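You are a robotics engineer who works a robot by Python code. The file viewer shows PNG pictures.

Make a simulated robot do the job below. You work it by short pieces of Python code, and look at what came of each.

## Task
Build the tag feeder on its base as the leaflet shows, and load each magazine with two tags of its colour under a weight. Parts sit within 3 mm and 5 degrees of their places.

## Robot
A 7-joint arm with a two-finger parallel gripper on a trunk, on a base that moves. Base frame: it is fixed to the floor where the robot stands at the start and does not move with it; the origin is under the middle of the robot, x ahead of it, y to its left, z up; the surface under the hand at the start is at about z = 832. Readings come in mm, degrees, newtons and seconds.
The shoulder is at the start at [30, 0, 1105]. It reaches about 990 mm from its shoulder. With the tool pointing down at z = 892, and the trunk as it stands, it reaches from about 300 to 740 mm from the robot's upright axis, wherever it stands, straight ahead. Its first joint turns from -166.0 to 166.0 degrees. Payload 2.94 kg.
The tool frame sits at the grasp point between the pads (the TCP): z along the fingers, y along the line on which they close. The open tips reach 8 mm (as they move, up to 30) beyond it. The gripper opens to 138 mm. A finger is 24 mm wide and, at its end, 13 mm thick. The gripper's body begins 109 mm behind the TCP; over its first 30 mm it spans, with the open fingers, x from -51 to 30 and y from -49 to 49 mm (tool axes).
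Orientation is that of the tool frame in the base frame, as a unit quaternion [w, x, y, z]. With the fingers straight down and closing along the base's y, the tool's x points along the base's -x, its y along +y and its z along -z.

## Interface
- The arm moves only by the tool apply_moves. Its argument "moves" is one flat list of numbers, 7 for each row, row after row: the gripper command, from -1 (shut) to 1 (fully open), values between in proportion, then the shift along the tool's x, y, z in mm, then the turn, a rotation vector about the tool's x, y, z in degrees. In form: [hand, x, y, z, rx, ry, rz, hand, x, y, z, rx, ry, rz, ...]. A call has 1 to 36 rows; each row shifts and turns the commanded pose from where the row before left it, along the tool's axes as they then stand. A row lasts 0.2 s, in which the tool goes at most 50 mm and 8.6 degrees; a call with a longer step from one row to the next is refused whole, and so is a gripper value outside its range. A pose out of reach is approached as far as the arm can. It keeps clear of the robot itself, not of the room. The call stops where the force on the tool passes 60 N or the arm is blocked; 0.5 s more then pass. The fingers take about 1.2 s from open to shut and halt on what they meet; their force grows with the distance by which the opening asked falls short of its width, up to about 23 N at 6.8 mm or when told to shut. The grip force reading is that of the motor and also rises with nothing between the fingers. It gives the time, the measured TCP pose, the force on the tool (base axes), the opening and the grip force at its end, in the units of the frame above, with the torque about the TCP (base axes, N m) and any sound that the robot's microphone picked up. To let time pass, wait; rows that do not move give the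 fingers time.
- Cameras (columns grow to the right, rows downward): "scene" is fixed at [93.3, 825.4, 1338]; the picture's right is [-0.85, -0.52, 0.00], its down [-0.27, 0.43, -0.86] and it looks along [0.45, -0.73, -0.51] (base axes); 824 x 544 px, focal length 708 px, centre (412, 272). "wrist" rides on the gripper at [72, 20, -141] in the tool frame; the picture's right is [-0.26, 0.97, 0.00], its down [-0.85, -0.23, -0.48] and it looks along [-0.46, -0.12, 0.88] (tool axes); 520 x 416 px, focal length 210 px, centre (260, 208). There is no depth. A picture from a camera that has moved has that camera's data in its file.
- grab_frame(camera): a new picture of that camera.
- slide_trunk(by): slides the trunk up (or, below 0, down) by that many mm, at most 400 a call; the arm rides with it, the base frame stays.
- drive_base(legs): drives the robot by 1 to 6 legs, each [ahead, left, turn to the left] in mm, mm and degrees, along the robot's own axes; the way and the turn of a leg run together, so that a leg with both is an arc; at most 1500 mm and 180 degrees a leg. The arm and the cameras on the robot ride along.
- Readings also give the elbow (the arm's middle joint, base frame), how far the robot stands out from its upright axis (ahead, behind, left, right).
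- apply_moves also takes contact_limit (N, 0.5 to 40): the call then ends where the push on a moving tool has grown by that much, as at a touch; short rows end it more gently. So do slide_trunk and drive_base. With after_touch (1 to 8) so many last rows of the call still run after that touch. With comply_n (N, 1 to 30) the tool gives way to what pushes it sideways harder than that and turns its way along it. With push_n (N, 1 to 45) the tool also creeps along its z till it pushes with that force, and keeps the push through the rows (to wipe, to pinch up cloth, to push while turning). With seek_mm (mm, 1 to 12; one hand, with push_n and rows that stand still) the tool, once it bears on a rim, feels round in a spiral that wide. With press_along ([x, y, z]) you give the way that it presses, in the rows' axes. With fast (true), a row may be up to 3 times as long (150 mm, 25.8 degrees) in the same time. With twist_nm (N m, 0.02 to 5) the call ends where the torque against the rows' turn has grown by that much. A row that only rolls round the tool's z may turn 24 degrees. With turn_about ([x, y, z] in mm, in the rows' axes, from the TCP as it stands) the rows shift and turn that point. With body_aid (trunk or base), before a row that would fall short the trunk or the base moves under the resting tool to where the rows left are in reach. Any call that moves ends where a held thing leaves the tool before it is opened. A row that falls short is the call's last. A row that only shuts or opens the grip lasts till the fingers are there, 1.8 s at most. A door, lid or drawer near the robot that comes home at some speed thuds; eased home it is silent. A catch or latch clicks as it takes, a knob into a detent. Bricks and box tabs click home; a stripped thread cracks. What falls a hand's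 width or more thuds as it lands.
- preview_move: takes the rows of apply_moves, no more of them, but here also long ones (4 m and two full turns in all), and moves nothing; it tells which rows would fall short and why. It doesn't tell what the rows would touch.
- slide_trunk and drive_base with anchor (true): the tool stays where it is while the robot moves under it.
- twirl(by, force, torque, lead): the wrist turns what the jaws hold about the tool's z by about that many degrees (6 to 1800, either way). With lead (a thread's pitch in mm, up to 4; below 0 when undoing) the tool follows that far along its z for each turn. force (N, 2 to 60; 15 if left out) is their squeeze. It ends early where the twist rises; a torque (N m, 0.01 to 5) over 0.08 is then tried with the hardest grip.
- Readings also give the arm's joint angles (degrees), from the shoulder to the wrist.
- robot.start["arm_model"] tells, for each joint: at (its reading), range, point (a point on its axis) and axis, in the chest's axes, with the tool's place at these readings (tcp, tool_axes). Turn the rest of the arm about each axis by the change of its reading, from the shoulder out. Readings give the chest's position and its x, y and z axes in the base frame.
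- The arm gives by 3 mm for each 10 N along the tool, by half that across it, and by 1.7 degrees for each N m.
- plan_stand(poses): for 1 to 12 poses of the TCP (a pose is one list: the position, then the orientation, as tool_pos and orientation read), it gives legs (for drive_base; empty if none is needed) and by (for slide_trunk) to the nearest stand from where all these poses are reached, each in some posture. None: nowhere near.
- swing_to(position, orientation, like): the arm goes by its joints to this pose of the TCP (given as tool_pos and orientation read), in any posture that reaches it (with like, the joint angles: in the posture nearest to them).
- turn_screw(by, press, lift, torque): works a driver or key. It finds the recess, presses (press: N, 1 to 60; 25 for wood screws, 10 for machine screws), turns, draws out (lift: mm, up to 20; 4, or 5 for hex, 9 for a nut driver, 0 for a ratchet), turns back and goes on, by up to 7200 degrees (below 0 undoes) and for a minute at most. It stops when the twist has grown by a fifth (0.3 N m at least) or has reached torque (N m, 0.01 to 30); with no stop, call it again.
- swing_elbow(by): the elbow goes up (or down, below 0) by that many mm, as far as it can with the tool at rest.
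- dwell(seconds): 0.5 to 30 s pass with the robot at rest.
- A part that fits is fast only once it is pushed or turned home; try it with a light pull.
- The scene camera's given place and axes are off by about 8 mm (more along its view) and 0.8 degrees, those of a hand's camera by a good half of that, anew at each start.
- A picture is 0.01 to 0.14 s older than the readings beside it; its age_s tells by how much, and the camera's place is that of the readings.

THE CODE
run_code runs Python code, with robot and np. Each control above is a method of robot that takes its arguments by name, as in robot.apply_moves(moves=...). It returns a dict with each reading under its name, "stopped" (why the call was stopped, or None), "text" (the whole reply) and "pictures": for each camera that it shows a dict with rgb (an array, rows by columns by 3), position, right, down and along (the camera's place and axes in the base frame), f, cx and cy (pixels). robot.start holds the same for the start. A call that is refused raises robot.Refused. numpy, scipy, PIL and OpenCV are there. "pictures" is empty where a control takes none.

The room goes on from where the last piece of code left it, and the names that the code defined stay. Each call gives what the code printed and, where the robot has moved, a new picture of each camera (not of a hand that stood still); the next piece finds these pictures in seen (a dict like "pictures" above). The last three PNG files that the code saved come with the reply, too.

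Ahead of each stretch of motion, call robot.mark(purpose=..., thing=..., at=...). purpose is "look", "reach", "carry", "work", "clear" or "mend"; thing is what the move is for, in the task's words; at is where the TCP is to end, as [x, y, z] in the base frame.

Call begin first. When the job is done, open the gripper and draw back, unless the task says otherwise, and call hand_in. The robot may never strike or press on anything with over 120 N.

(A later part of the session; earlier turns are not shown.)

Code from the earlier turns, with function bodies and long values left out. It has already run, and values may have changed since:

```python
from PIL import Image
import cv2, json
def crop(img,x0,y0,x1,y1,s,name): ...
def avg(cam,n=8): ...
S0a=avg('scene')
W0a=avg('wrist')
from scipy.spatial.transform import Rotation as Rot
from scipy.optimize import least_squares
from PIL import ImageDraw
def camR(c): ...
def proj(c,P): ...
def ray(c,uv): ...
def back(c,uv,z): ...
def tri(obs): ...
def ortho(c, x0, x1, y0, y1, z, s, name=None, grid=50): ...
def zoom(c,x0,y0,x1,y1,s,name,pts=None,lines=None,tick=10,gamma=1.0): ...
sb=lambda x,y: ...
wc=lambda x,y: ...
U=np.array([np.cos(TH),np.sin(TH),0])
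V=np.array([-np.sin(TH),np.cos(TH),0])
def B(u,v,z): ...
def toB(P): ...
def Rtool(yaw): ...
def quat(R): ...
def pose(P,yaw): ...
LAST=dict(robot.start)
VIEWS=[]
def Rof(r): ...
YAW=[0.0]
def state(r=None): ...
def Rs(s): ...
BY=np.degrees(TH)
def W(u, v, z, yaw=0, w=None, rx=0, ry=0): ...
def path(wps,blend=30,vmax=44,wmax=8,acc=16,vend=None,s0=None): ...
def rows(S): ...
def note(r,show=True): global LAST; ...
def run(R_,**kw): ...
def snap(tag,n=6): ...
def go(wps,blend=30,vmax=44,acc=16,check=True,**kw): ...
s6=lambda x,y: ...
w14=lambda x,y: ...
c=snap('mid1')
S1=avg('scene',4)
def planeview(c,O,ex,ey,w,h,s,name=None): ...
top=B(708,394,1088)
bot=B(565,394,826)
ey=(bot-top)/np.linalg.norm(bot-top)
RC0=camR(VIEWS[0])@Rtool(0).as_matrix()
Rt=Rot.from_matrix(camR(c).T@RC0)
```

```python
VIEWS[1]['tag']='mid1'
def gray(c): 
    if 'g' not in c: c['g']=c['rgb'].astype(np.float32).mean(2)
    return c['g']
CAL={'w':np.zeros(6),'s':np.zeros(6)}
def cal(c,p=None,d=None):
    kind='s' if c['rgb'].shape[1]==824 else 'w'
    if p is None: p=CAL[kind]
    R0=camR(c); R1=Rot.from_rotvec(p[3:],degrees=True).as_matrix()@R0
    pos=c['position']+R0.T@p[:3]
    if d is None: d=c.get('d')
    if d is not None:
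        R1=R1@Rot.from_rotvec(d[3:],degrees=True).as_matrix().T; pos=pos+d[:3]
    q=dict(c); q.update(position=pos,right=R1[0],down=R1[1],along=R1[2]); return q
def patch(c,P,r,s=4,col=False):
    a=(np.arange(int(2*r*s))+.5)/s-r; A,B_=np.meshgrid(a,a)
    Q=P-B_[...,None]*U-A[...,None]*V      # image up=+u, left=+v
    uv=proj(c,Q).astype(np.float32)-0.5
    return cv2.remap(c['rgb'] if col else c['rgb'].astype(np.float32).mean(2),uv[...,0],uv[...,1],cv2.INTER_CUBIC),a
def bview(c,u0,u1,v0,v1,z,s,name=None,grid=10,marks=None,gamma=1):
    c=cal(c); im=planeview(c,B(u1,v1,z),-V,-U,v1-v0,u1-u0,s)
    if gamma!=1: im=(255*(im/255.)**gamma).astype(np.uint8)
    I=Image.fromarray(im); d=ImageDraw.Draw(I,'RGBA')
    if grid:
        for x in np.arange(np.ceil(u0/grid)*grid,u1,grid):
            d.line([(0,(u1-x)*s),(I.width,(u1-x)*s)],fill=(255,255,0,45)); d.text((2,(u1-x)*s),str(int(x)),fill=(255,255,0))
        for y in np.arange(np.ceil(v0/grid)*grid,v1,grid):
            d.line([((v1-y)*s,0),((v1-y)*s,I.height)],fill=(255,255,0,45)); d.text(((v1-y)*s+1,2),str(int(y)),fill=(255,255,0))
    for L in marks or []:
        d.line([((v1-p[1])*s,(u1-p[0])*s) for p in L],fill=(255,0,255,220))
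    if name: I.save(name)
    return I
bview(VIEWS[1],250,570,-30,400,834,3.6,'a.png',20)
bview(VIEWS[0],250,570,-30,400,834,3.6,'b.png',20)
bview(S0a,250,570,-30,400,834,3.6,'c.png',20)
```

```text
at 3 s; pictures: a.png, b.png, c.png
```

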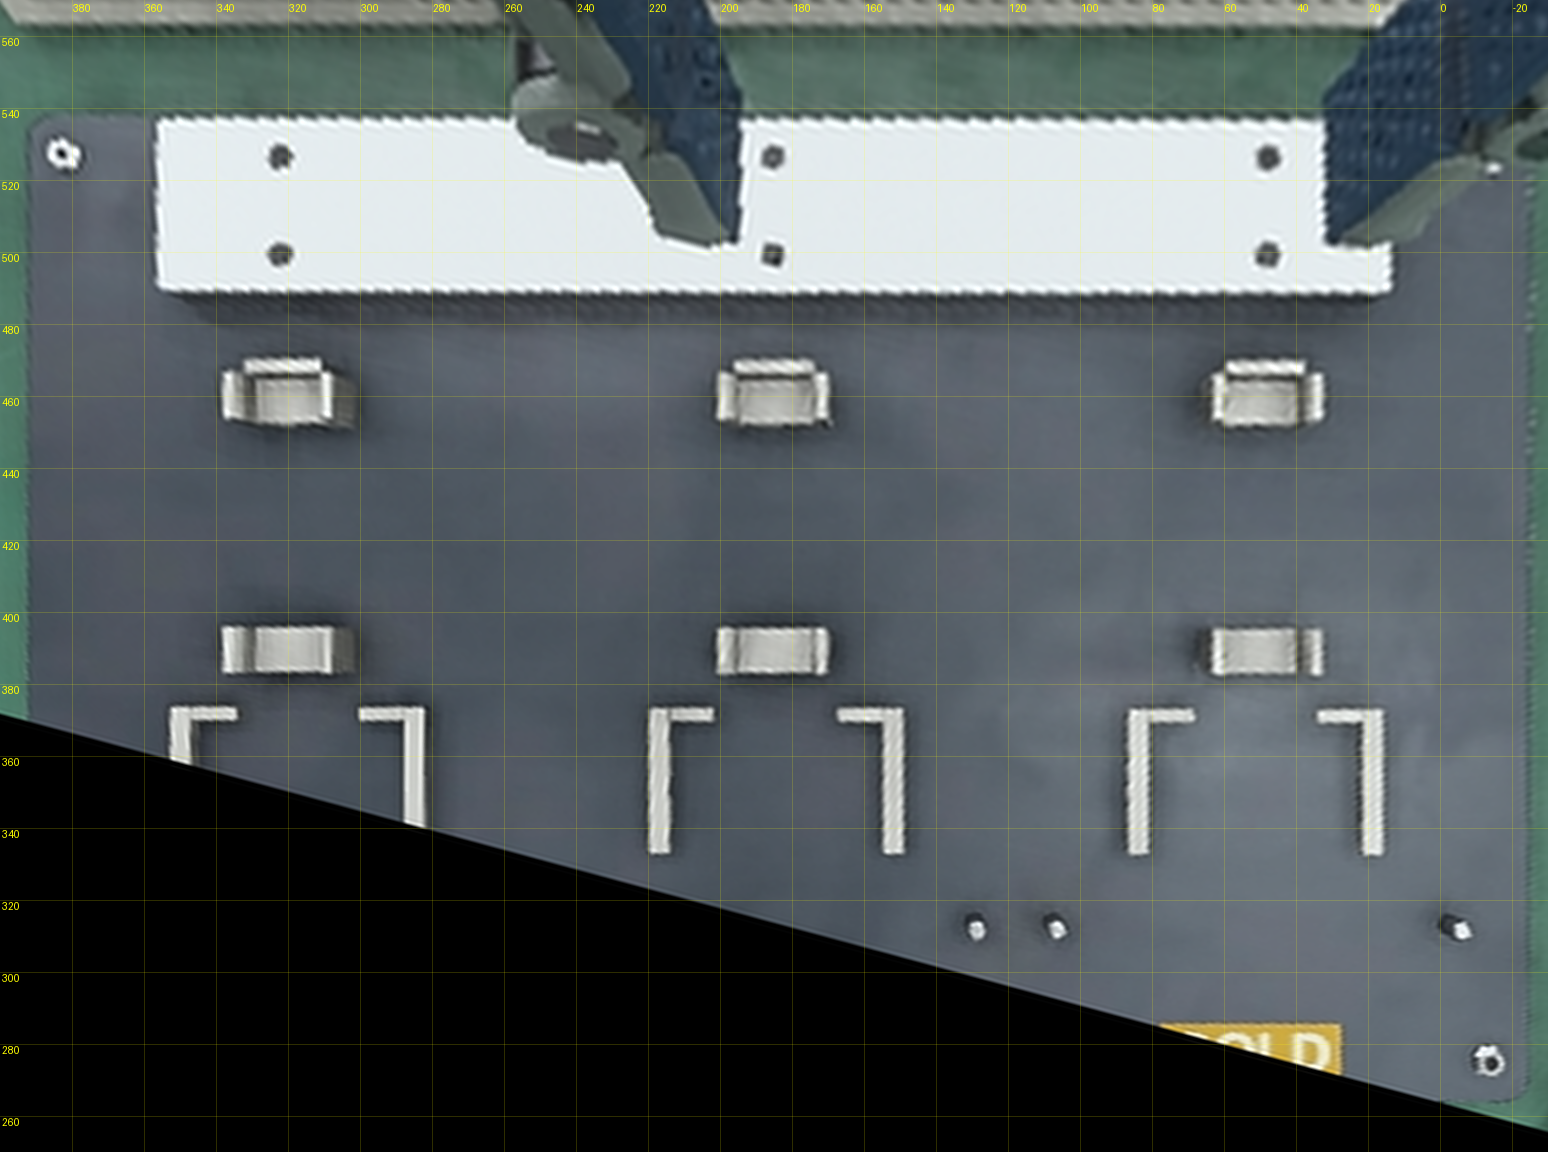

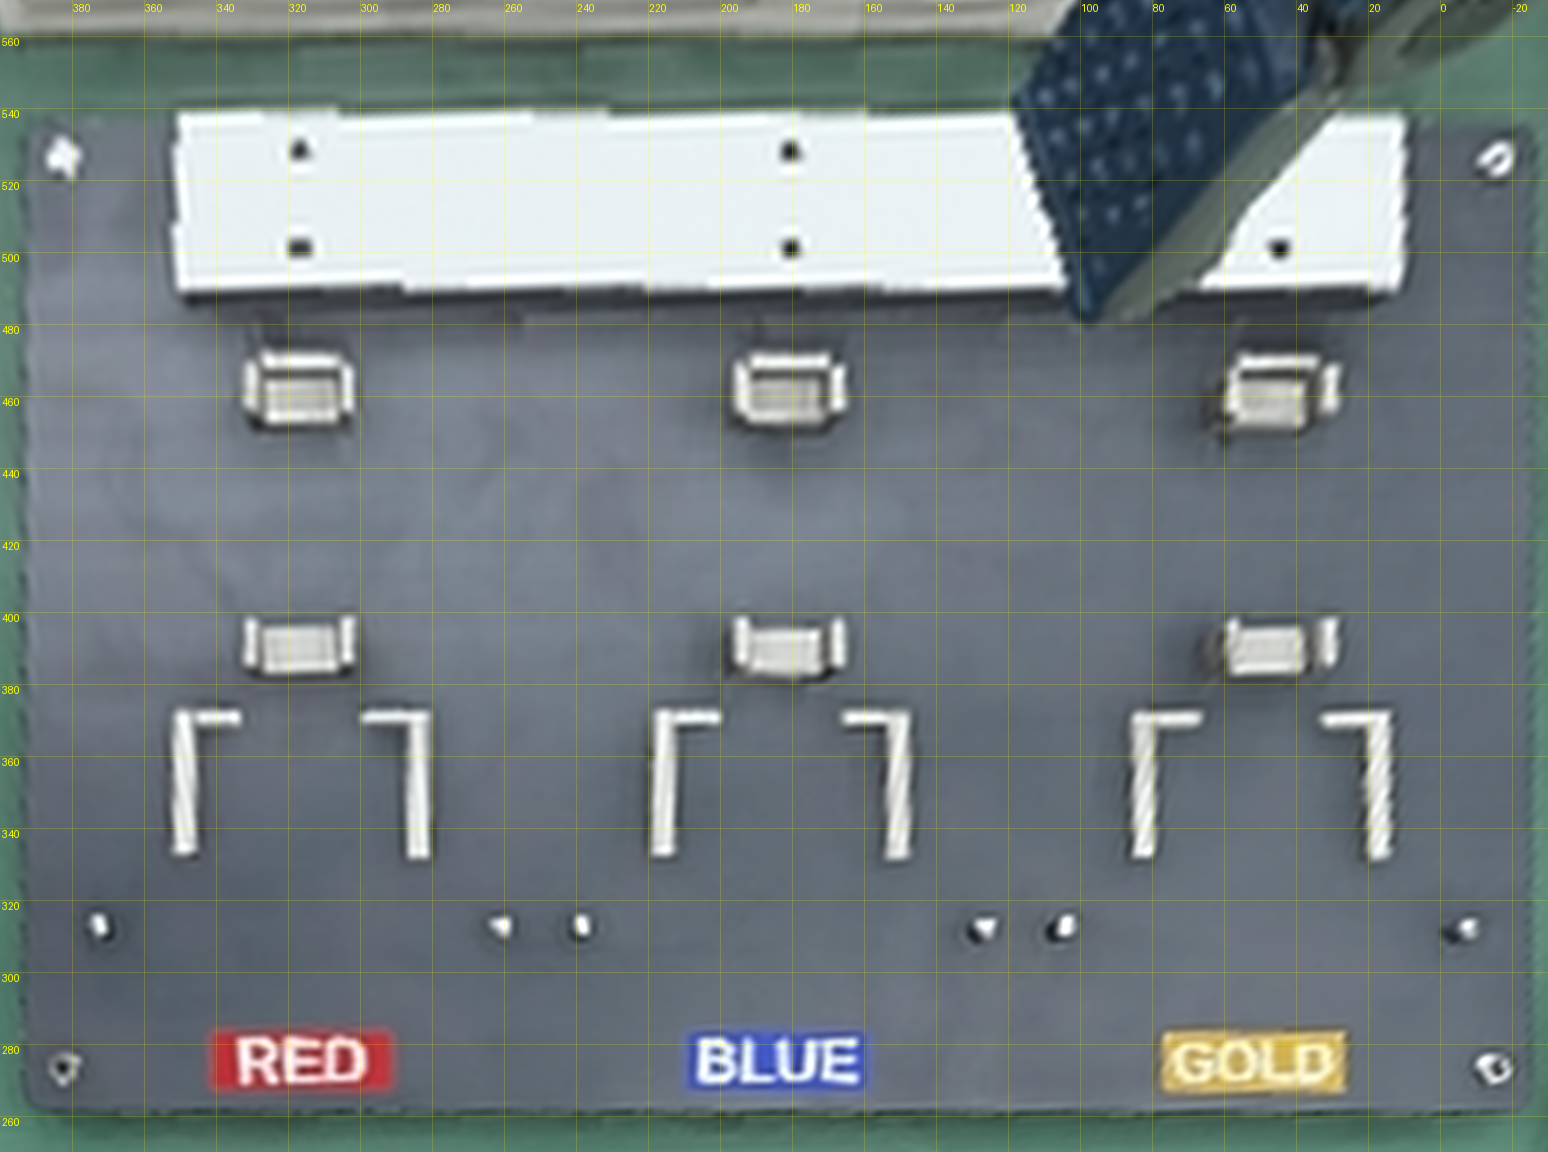

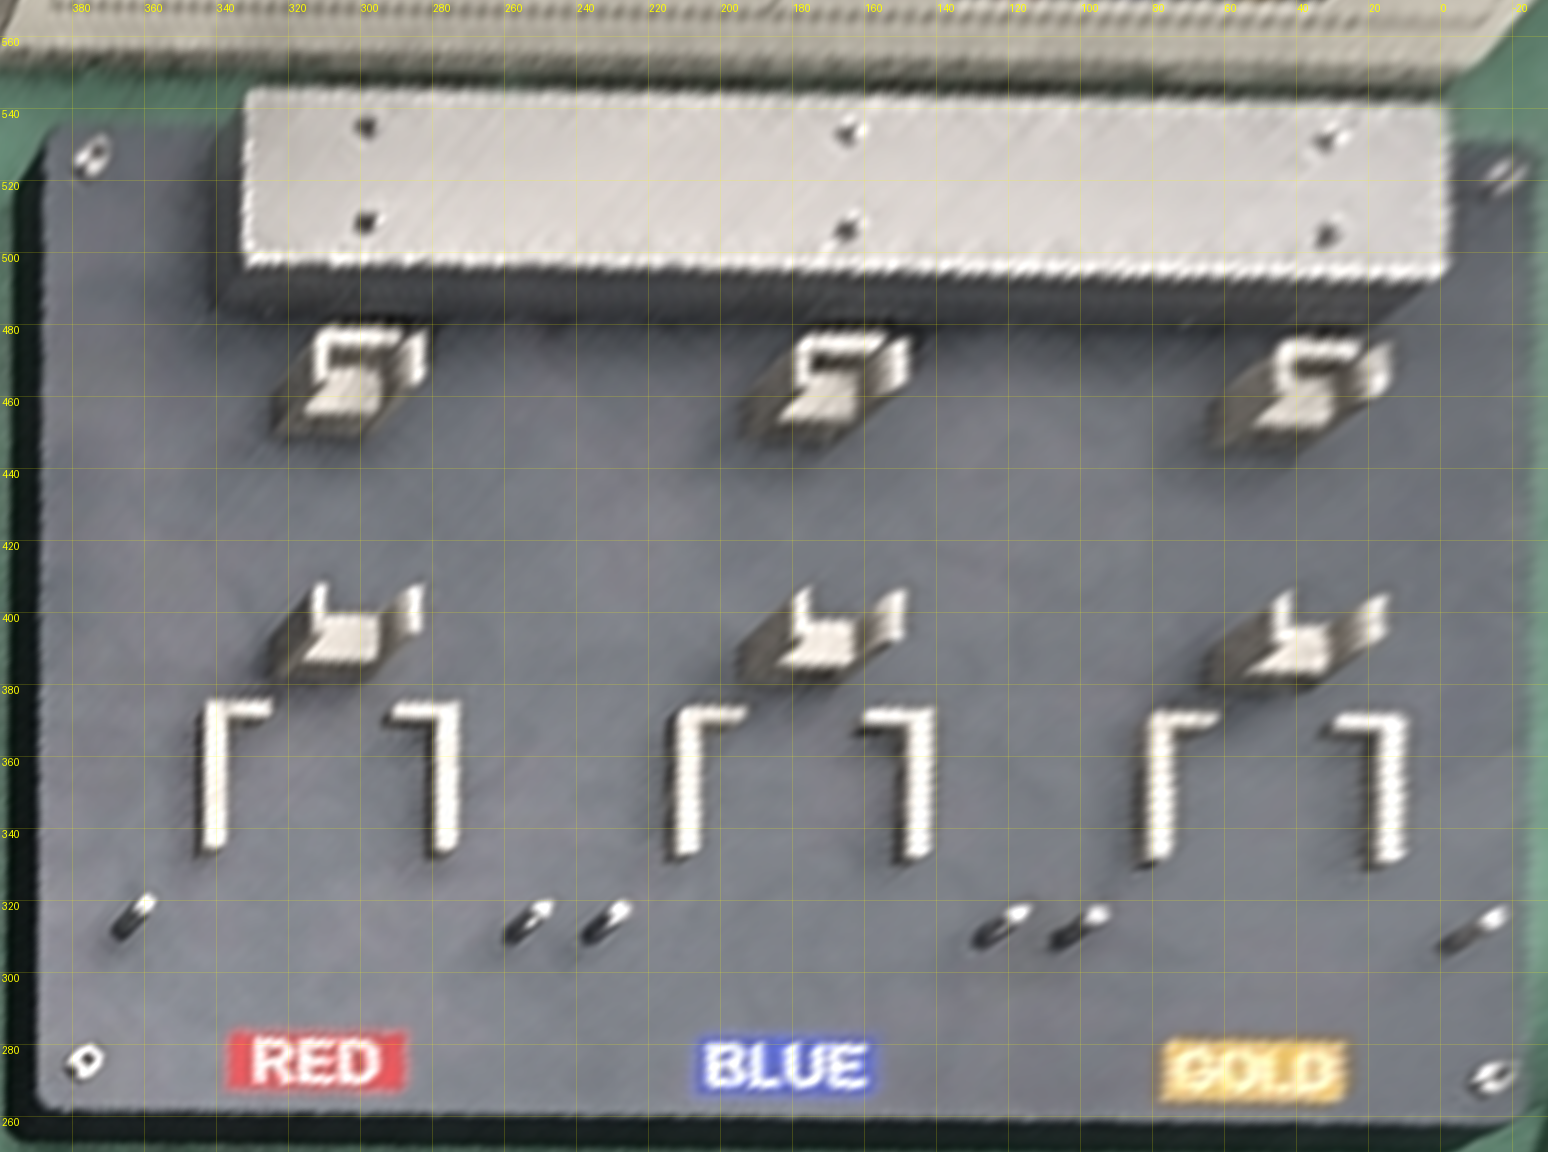

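```python
def tmpl(rects,r,s=4,discs=(),blur=0.7):
    a=(np.arange(int(2*r*s*4))+.5)/(s*4)-r; A,B_=np.meshgrid(a,a); du,dv=-B_,-A
    m=np.zeros_like(A,np.float32)
    for (u0,u1,v0,v1) in rects: m[(du>=u0)&(du<=u1)&(dv>=min(v0,v1))&(dv<=max(v0,v1))]=1
    for (uu,vv,rr) in discs: m[(du-uu)**2+(dv-vv)**2<rr*rr]=1
    m=cv2.resize(m,None,fx=.25,fy=.25,interpolation=cv2.INTER_AREA)
    return cv2.GaussianBlur(m,(0,0),blur*s)
def match(c,P,T,srch=6,s=4,chan=None):
    cc=cal(c); r=T.shape[0]/s/2
    uv=proj(cc,np.array([P+B(a,b,0) for a in(-r,r) for b in (-r,r)])); h,w=c['rgb'].shape[:2]
    if (uv<0).any() or (uv[:,0]>w).any() or (uv[:,1]>h).any(): return None
    im,_=patch(cc,P,r+srch,s,col=chan is not None)
    if chan is not None: im=chan(im.astype(np.float32)).astype(np.float32)
    M=cv2.matchTemplate(im,T.astype(np.float32),cv2.TM_CCOEFF_NORMED); i,j=np.unravel_index(M.argmax(),M.shape)
    if i in(0,M.shape[0]-1) or j in (0,M.shape[1]-1): return None
    di=(M[i-1,j]-M[i+1,j])/(2*(M[i-1,j]-2*M[i,j]+M[i+1,j])); dj=(M[i,j-1]-M[i,j+1])/(2*(M[i,j-1]-2*M[i,j]+M[i,j+1]))
    Q=P-U*((i+di)/s-srch)-V*((j+dj)/s-srch)
    return proj(cc,Q),M[i,j],Q
# base model: u0 = pin line, v0 = middle lane
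G=dict(u0=312.5,v0=183.5,z0=832.,th=0.,p=132.5,ah=196.,dh=26.,zh=12.,ag=59.,bg=32.5,zg=2.,ae=20.5,al=-37.5)
def PB(a,b,z,G=None):
    G=G or globals()['G']; t=np.radians(G['th'])
    return B(G['u0']+a*np.cos(t)-b*np.sin(t),G['v0']+a*np.sin(t)+b*np.cos(t),G['z0']+z)
def feats(G):
    F={}
    for k in(-1,0,1):
        for s in(-1,1):
            F['h',k,s]=PB(G['ah']+s*G['dh']/2,k*G['p'],G['zh'],G)
            F['g',k,s]=PB(G['ag'],k*G['p']+s*G['bg'],G['zg'],G)
            F['e',k,s]=PB(G['ae'],k*G['p']+s*G['bg'],G['zg'],G)
        F['l',k,0]=PB(G['al'],k*G['p'],0.2,G)
    return F
TT={('h',1):-tmpl([],5.5,discs=[(0,0,3)]),('h',-1):-tmpl([],5.5,discs=[(0,0,3)])}
for s in(-1,1):
    TT['g',s]=tmpl([(-30,2,-3,3),(-2,2,0,-s*15.5)],9); TT['e',s]=tmpl([(0,30,-3,3)],8)
def detect(c,srch=6,thr=0.88):
    O={}
    for key,P in feats(G).items():
        if key[0]=='l':
            T=tmpl([(-8.3,8.3,-25,25)],30)[int(17*4):-int(17*4)]
            T=np.pad(T,((68,68),(0,0)))
            ch={1:lambda im:im[...,0]-im[...,2]*0.5-im[...,1]*0.0,0:lambda im:im[...,2]-0.3*im[...,0],-1:lambda im:im[...,0]}[key[1]]
            continue
        m=match(c,P,TT[key[0],key[2]],srch)
        if m is not None and m[1]>thr: O[key]=m[0]
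    c['obs']=O; return O
for c_ in VIEWS+[S0a]:
    O=detect(c_,9,0.8); print(len(O),list(O))
```

```text
17 [('h', -1, -1), ('g', -1, -1), ('e', -1, -1), ('g', -1, 1), ('e', -1, 1), ('h', 0, -1), ('g', 0, -1), ('e', 0, -1), ('h', 0, 1), ('g', 0, 1), ('e', 0, 1), ('h', 1, -1), ('g', 1, -1), ('e', 1, -1), ('h', 1, 1), ('g', 1, 1), ('e', 1, 1)]
16 [('h', -1, -1), ('g', -1, -1), ('e', -1, -1), ('h', -1, 1), ('g', -1, 1), ('e', -1, 1), ('h', 0, -1), ('g', 0, -1), ('e', 0, -1), ('h', 0, 1), ('g', 0, 1), ('e', 0, 1), ('h', 1, -1), ('g', 1, -1), ('h', 1, 1), ('g', 1, 1)]
18 [('h', -1, -1), ('g', -1, -1), ('e', -1, -1), ('h', -1, 1), ('g', -1, 1), ('e', -1, 1), ('h', 0, -1), ('g', 0, -1), ('e', 0, -1), ('h', 0, 1), ('g', 0, 1), ('e', 0, 1), ('h', 1, -1), ('g', 1, -1), ('e', 1, -1), ('h', 1, 1), ('g', 1, 1), ('e', 1, 1)]
at 3 s; pictures: none, as the robot has not moved
```

```python
GK=list(G); EXTRA=[]
def BA(views=None,sp=0.35,sr=0.07,verbose=True,extra=None):
    views=views or [v for v in VIEWS if v.get('obs')]
    x0=np.r_[[G[k] for k in GK],CAL['w'],CAL['s'],np.zeros(6*len(views))]
    n=len(GK)
    def res(x,split=False):
        g=dict(zip(GK,x[:n])); pw=x[n:n+6]; ps=x[n+6:n+12]; F=feats(g); out=[]; parts=[]
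        for i,v in enumerate(views+[S0a]):
            sc=v is S0a
            d=np.zeros(6) if sc else x[n+12+6*i:n+18+6*i]
            cc=cal(v,ps if sc else pw,d); ks=list(v['obs'])
            e=proj(cc,np.array([F[k] for k in ks]))-np.array([v['obs'][k] for k in ks])
            wt=np.array([(0.2 if (sc and k[0]=='h') else 1) for k in ks])[:,None]/0.15
            out.append((e*wt).ravel()); parts.append(e)
            if not sc: out.append(d/np.r_[[sp]*3,[sr]*3])
        out.append(pw/np.r_[3,3,4,.35,.35,.35]); out.append(ps/np.r_[5,5,9,.6,.6,.6]); out.append([(g['z0']-832)/3])
        for fn in EXTRA: out.append(fn(g,pw,ps))
        return parts if split else np.concatenate(out)
    r=least_squares(res,x0,loss='soft_l1',f_scale=2); x=r.x
    sd=np.sqrt(np.diag(np.linalg.inv(r.jac.T@r.jac)))
    G.update(zip(GK,x[:n])); CAL['w']=x[n:n+6].copy(); CAL['s']=x[n+6:n+12].copy()
    for i,v in enumerate(views): v['d']=x[n+12+6*i:n+18+6*i].copy()
    if verbose:
        print({k:'%.2f±%.2f'%(G[k],s_) for k,s_ in zip(GK,sd)}); print('w',CAL['w'],sd[n:n+6]); print('s',CAL['s'],sd[n+6:n+12])
        for v,e in zip(views+[S0a],res(x,True)): print(v.get('tag'),len(e),'rms %.2f'%np.sqrt((e**2).mean()),v.get('d'))
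BA()
for c_ in VIEWS+[S0a]: detect(c_,4,0.8)
BA()
for a,b,d in [(s6(213,235),w14(840,530),None),(s6(323,194),w14(540,520),(387/3,864/3)),(s6(430,157),w14(230,515),(313/3,880/3))]:
    P,e=tri([(cal(S0a),a),(cal(W0a),b)]+([(cal(VIEWS[1]),d)] if d else [])); print(toB(P),e)
```

```text
Traceback (most recent call last):
  File "code12", line 27, in <module>
    BA()
    ~~^^
  File "code12", line 21, in BA
    sd=np.sqrt(np.diag(np.linalg.inv(r.jac.T@r.jac)))
                       ~~~~~~~~~~~~~^^^^^^^^^^^^^^^
numpy.linalg.LinAlgError: Singular matrix
at 3 s; pictures: none, as the robot has not moved
```

```python
EXTRA=[lambda g,pw,ps:[(g['al']+37.5)/1,(g['zg']-2)/0.3,(g['ag']-59)/0.1]]
BA()
for c_ in VIEWS+[S0a]: detect(c_,4,0.8)
BA()
for a,b,d in [(s6(213,235),w14(840,530),None),(s6(323,194),w14(540,520),(387/3,864/3)),(s6(430,157),w14(230,515),(313/3,880/3))]:
    P,e=tri([(cal(S0a),a),(cal(W0a),b)]+([(cal(VIEWS[1]),d)] if d else [])); print(toB(P),e)
```

```text
{'u0': '312.55±2.48', 'v0': '181.13±2.58', 'z0': '832.73±2.32', 'th': '0.08±0.21', 'p': '132.85±0.48', 'ah': '196.56±0.51', 'dh': '26.22±0.20', 'zh': '10.07±0.54', 'ag': '59.00±0.10', 'bg': '32.45±0.12', 'zg': '2.01±0.30', 'ae': '20.63±0.19', 'al': '-37.50±1.00'}
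w [-3.0341  1.6619  1.1514 -0.1767 -0.1485  0.141 ] [2.6765 2.3162 2.3989 0.1613 0.1143 0.195 ]
s [-1.9226  4.7312 -7.5092 -0.1566  0.1571  0.5037] [3.5838 2.8601 4.4109 0.1308 0.1921 0.1557]
start 17 rms 0.11 [ 0.0741  0.0032 -0.057   0.0043 -0.0105  0.0099]
mid1 16 rms 0.05 [-0.0716 -0.0249  0.0598  0.0048  0.0159 -0.0022]
None 18 rms 0.11 None
{'u0': '312.44±2.47', 'v0': '181.07±2.59', 'z0': '832.65±2.32', 'th': '0.08±0.21', 'p': '132.83±0.48', 'ah': '196.55±0.51', 'dh': '26.22±0.20', 'zh': '10.00±0.54', 'ag': '59.00±0.10', 'bg': '32.45±0.12', 'zg': '2.01±0.30', 'ae': '20.65±0.19', 'al': '-37.50±1.00'}
w [-3.091   1.6583  1.2932 -0.2011 -0.1455  0.1424] [2.6835 2.3097 2.399  0.1612 0.1143 0.195 ]
s [-1.671   4.157  -7.644  -0.1138  0.1675  0.528 ] [3.5734 2.8319 4.4188 0.1296 0.192  0.1554]
start 17 rms 0.11 [ 0.0815  0.0029 -0.0471  0.0044 -0.0133  0.0098]
mid1 16 rms 0.04 [-0.0785 -0.0231  0.049   0.0058  0.0194 -0.0021]
None 18 rms 0.11 None
[ 624.5976 -104.3211  866.8423] [array([-0.0235, -0.0073]), array([-0.0129, -0.0144])]
[ 622.0467 -151.528   869.0574] [array([ 0.1598, -0.0268]), array([-0.1707, -0.033 ]), array([0.3967, 0.0327])]
[ 623.551  -203.2956  868.1529] [array([-0.1201, -0.0233]), array([-0.0145, -0.1368]), array([-0.0575,  0.1024])]
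at 3 s; pictures: none, as the robot has not moved
```

```python
def multi(items,name):
    ims=[zoom(*it[:6],'tmp.png',**(it[6] if len(it)>6 else {})) for it in items]
    Wd=sum(i.width for i in ims); I=Image.new('RGB',(Wd,max(i.height for i in ims))); x=0
    for i in ims: I.paste(i,(x,0)); x+=i.width
    I.save(name)
    import os; os.remove('tmp.png')
multi([(VIEWS[1],175,185,225,250,15,dict(tick=5,gamma=0.7)),(VIEWS[1],303,158,353,223,15,dict(tick=5,gamma=0.7))],'a.png')
multi([(VIEWS[0],140,203,190,268,15,dict(tick=5,gamma=0.7)),(VIEWS[0],342,158,392,223,15,dict(tick=5,gamma=0.7))],'b.png')
```

```text
at 3 s; pictures: a.png, b.png
```

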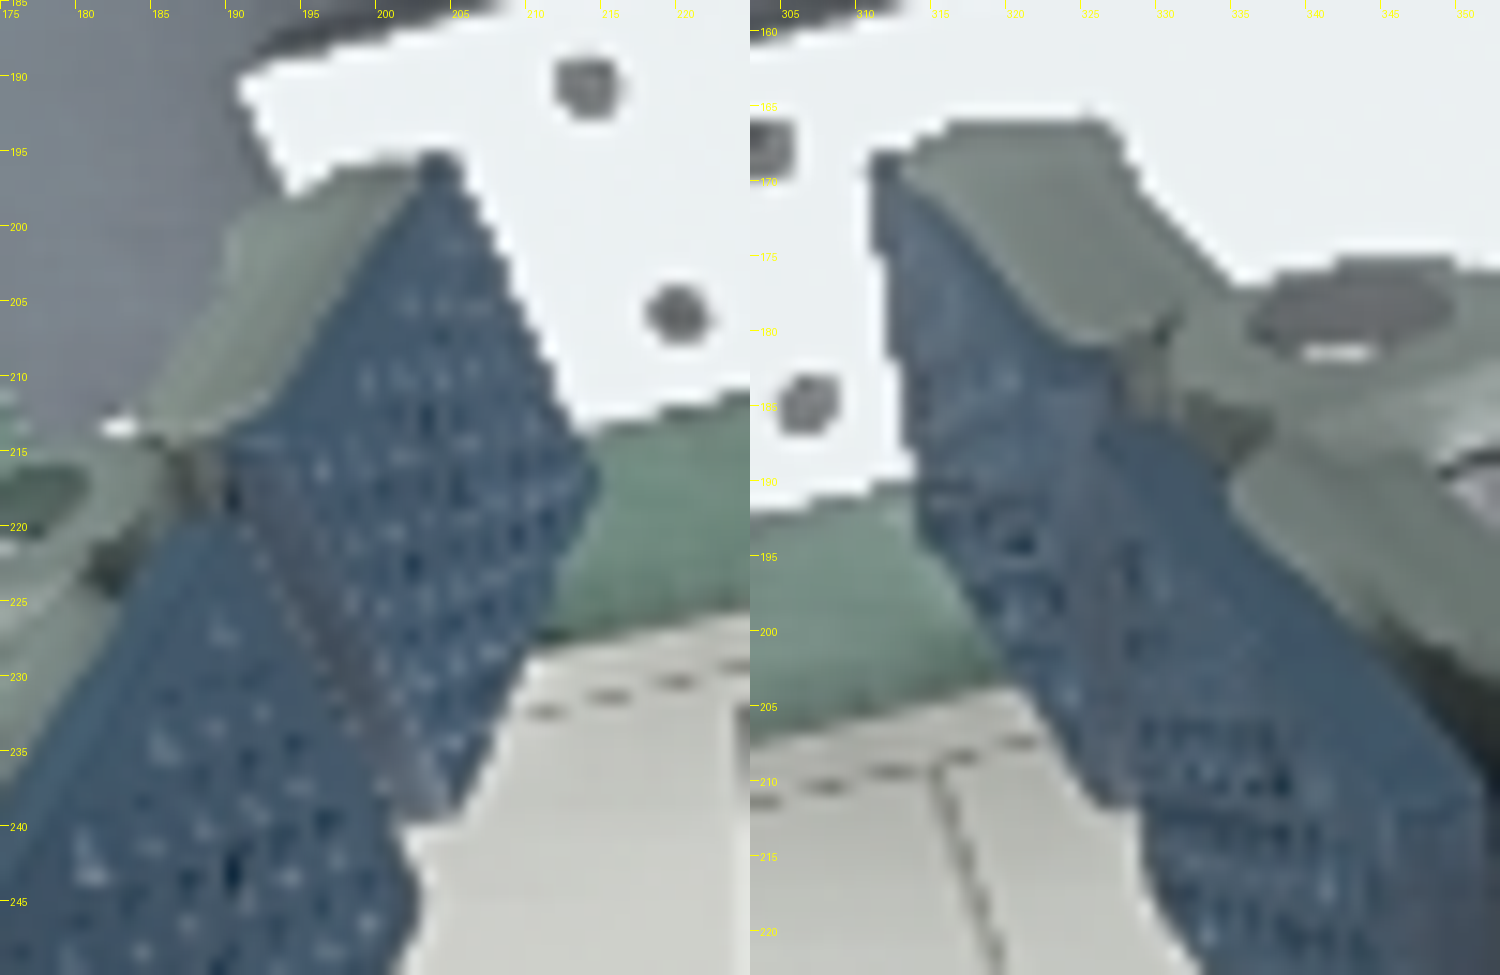

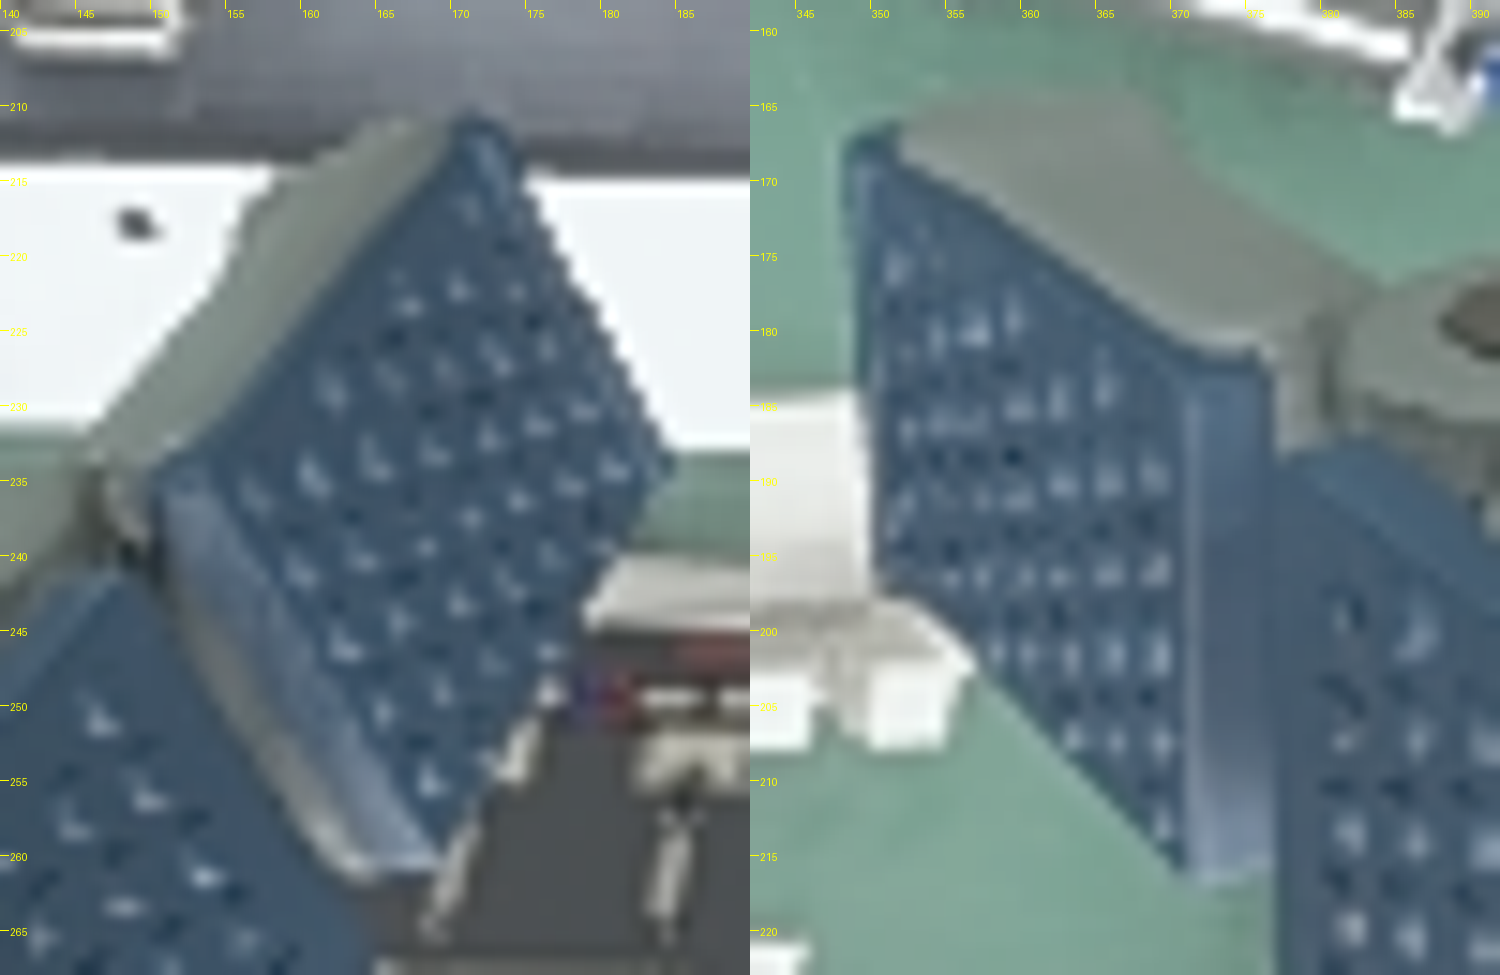

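```python
def handeye():
    ps=np.array([v['R'].inv().apply(v['position']-v['tp']) for v in VIEWS])
    Rm=Rot.from_matrix([camR(v)@v['R'].as_matrix() for v in VIEWS]).mean().as_matrix()
    return ps.mean(0),Rm,ps.std(0)
HE=[np.array([72.1,19.5,-141.4]),RC0]
def toolcam(pw=None):   # calibrated wrist camera in the tool frame
    c=dict(rgb=VIEWS[0]['rgb'],position=HE[0],right=HE[1][0],down=HE[1][1],along=HE[1][2],f=VIEWS[0]['f'],cx=260.,cy=208.)
    return cal(c,pw,np.zeros(6))
TIPS=[(89.8,[(205.3,195.0),(215.0,217.3),(311.0,167.8),(314.0,193.8)]),(137.9,[(173.0,210.5),(185.3,234.0),(348.0,166.8),(350.2,197.3)])]
for pw in [np.zeros(6),CAL['w']]:
  tc=toolcam(pw)
  for w,uv in TIPS:
    def f(x): 
        P=np.array([[x[0]+sx*x[3],x[1]+sy*w/2,x[2]] for sy in(-1,1) for sx in(1,-1)]); return (proj(tc,P)-uv).ravel()
    r=least_squares(f,[0,0,20,12]); print(w,r.x,r.fun)
```

```text
89.8 [ 0.2396 -0.1334 20.9554 11.5574] [-0.0506 -0.1528  0.0356  0.0974 -0.5386  0.2406  0.5898 -0.1951]
137.9 [-0.9097 -0.4097  5.7179 12.2235] [-0.2112  0.0938  0.4172  0.7273 -0.0819  0.0217 -0.0856 -0.7715]
89.8 [-0.53   -3.0736 21.6214 11.5496] [-0.032  -0.3076 -0.0468  0.0049 -0.469   0.3574  0.5745 -0.0774]
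137.9 [-1.7215 -3.3188  6.3919 12.2159] [-0.2039 -0.1494  0.3096  0.5776  0.0015  0.2084 -0.0852 -0.6031]
at 3 s; pictures: none, as the robot has not moved
```

```python
G.update(hw=11.8,tz0=21.,tz1=7.); GK=list(G)
def fing(g,pw,ps):
    tc=toolcam(pw); out=[]
    for i,(w,uv) in enumerate(TIPS):
        P=np.array([[sx*g['hw'],sy*w/2,g['tz%d'%i]] for sy in(-1,1) for sx in(1,-1)]); out.append((proj(tc,P)-uv).ravel()/0.7)
    out.append([(g['tz1']-7.5)/1.0]); return np.concatenate(out)
EXTRA.append(fing); BA()
for a,b,d in [(s6(213,235),w14(840,530),None),(s6(323,194),w14(540,520),(387/3,864/3)),(s6(430,157),w14(230,515),(313/3,880/3))]:
    P,e=tri([(cal(S0a),a),(cal(W0a),b)]+([(cal(VIEWS[1]),d)] if d else [])); print(toB(P),e)
go([W(622,-102,925,0,36)])
c=snap('valve1_above'); zoom(c,130,60,390,300,6,'a.png')
```

```text
{'u0': '310.88±0.71', 'v0': '183.86±0.49', 'z0': '831.49±1.39', 'th': '0.22±0.14', 'p': '132.86±0.36', 'ah': '196.59±0.40', 'dh': '26.23±0.19', 'zh': '10.04±0.53', 'ag': '59.00±0.10', 'bg': '32.46±0.09', 'zg': '1.99±0.30', 'ae': '20.64±0.16', 'al': '-37.50±1.00', 'hw': '11.92±0.25', 'tz0': '24.04±1.28', 'tz1': '7.20±0.94'}
w [-0.5514 -0.7907  1.2246 -0.1735 -0.223   0.2527] [0.3473 0.6672 0.9748 0.1539 0.0863 0.1289]
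s [ -1.0452   6.7919 -10.1905  -0.1069   0.2774   0.6013] [2.4942 2.248  2.7152 0.1296 0.1443 0.1266]
start 17 rms 0.11 [ 0.1876  0.011  -0.0497  0.0028 -0.0327  0.0182]
mid1 16 rms 0.05 [-0.1776 -0.0355  0.0737  0.0016  0.0377 -0.0019]
None 18 rms 0.12 None
[ 624.0827 -101.2193  865.4584] [array([-0.0375, -0.0118]), array([-0.0205, -0.0231])]
[ 621.5832 -148.4149  867.7033] [array([ 0.154 , -0.0309]), array([-0.1729, -0.0459]), array([0.3993, 0.0425])]
[ 623.2103 -200.2256  866.796 ] [array([-0.121 , -0.0286]), array([-0.0221, -0.1473]), array([-0.0431,  0.1082])]
t=5.0 uvz [ 621.5935 -101.1287  924.1   ] yaw -0.06 tilt [-0.1132  0.0173] w 36.7 gf 0.0 F [ 0.4586 -0.7998 -1.    ] T [0. 0. 0.] J [ 16.  47. -20.  73.  17.  62. -20.] stop: None
    joints allow a turn about the tool's z of [210.0, -190.0]
at 5 s; pictures: scene, wrist, a.png
```

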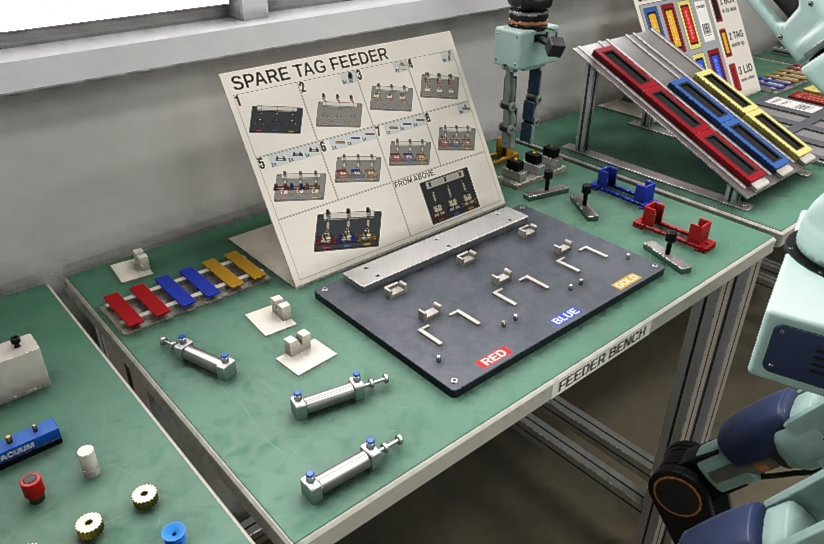

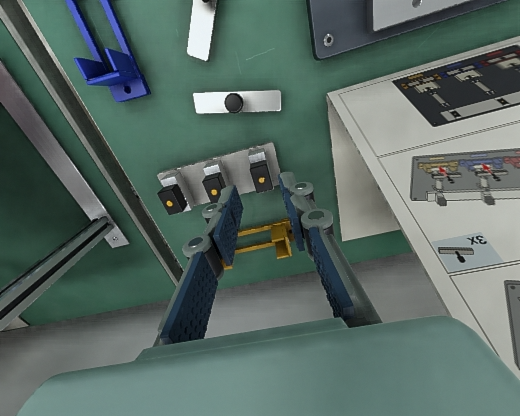

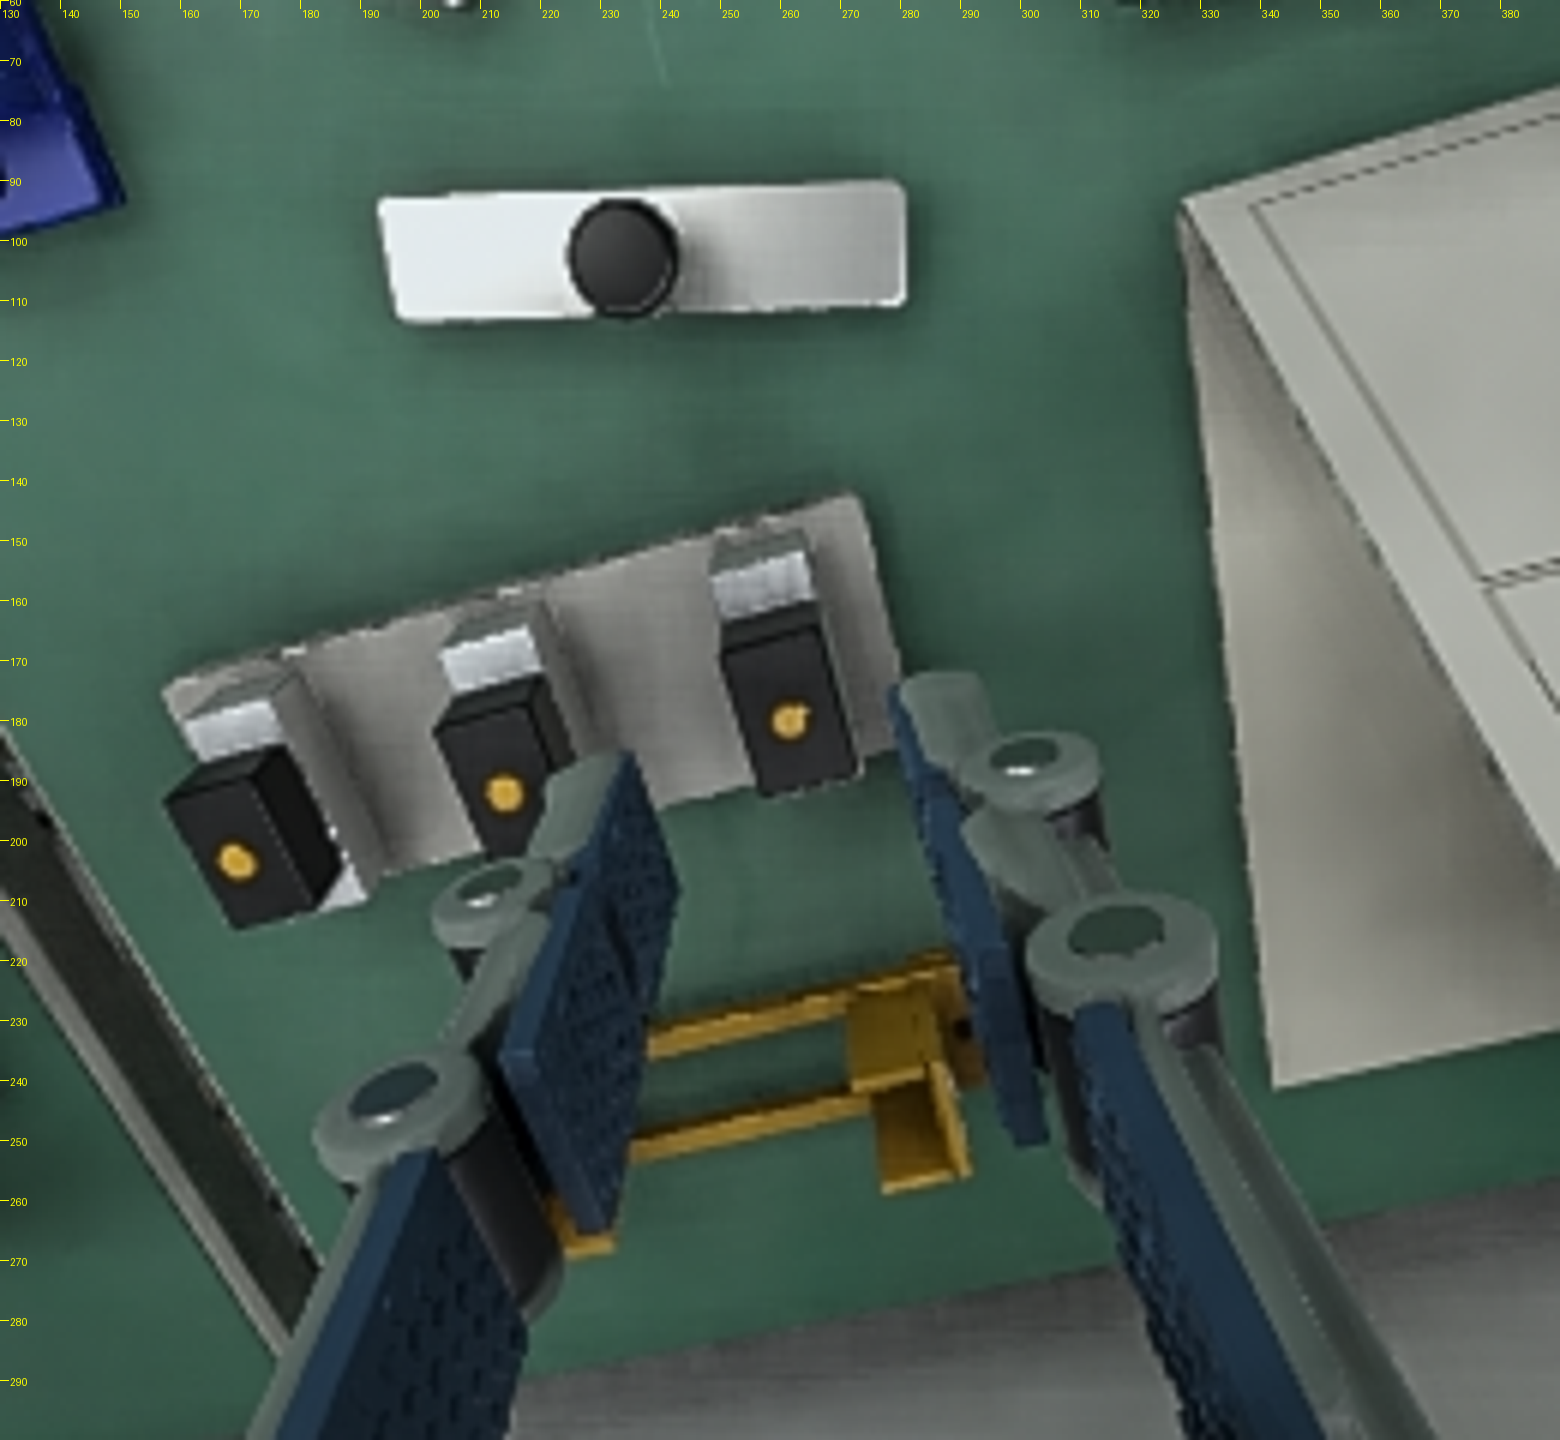

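```python
def cen(c,uv,r,fn):
    x0,y0=int(uv[0]-r),int(uv[1]-r); im=c['rgb'][y0:y0+2*r+1,x0:x0+2*r+1].astype(float); m=fn(im); m=np.clip(m-0.25*m.max(),0,None)
    yy,xx=np.mgrid[:m.shape[0],:m.shape[1]]; return np.array([x0+.5+(m*xx).sum()/m.sum(),y0+.5+(m*yy).sum()/m.sum()])
yel=lambda im:np.clip(im[...,0]-im[...,2],0,None)
V2=VIEWS[2]
LED=[[(S0a,cen(S0a,s6(213,235),3,yel)),(W0a,cen(W0a,w14(840,530),3,yel)),(V2,cen(V2,(261.6,180.2),5,yel))],
     [(S0a,cen(S0a,s6(323,194),3,yel)),(W0a,cen(W0a,w14(540,520),3,yel)),(VIEWS[1],cen(VIEWS[1],(129,288),4,yel)),(V2,cen(V2,(214.2,192.2),5,yel))],
     [(S0a,cen(S0a,s6(430,157),3,yel)),(W0a,cen(W0a,w14(230,515),3,yel)),(VIEWS[1],cen(VIEWS[1],(104.3,293.3),4,yel)),(V2,cen(V2,(169.5,203.5),5,yel))]]
for o in LED:
    P,e=tri([(cal(c),uv) for c,uv in o]); print(toB(P),np.array(e).round(2).tolist())
tc=toolcam()
for w,uv in [(36.7,[(234.8,184.8),(243.5,208),(278,174)])]:
    def f(x): 
        P=np.array([[x[0]+sx*12,x[1]+sy*w/2,x[2]] for sy in(-1,1) for sx in(1,-1)])[:3]; return (proj(tc,P)-uv).ravel()
    r=least_squares(f,[0,0,20]); print(w,r.x,r.fun)
print(detect(V2,4,0.7), proj(cal(V2),feats(G)['h',-1,1]))
def tcp_cam(c):
    R=Rot.from_matrix(camR(c).T@HE[1]); return c['position']-R.apply(HE[0]),R
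for v in VIEWS: print(toB(tcp_cam(v)[0])-toB(v['tp']))
bview(V2,580,670,-230,-70,865,9,'a.png',10)
S2=avg('scene',4); zoom(S2,485,100,585,195,14,'b.png',tick=5)
```

```text
[620.7692 -97.8155 869.1961] [[0.14, 0.14], [-0.14, -0.0], [0.41, 0.3]]
[ 621.3061 -148.3325  867.7587] [[0.07, -0.27], [0.03, -0.12], [0.18, -0.28], [0.07, 0.34]]
[ 621.6935 -198.3828  867.5205] [[-0.01, -0.45], [0.2, -0.35], [0.06, -0.27], [0.13, 0.5]]
36.7 [ 1.4352  0.2795 25.9403] [ 0.3938 -0.3502 -0.0155  0.6083 -0.3698 -0.2171]
{} [411.2763   8.1295]
[-0.8593 -0.2676  0.7   ]
[ 1.0912 -0.4959  0.2738]
[-0.4819  0.8963  0.2136]
at 5 s; pictures: a.png, b.png
```

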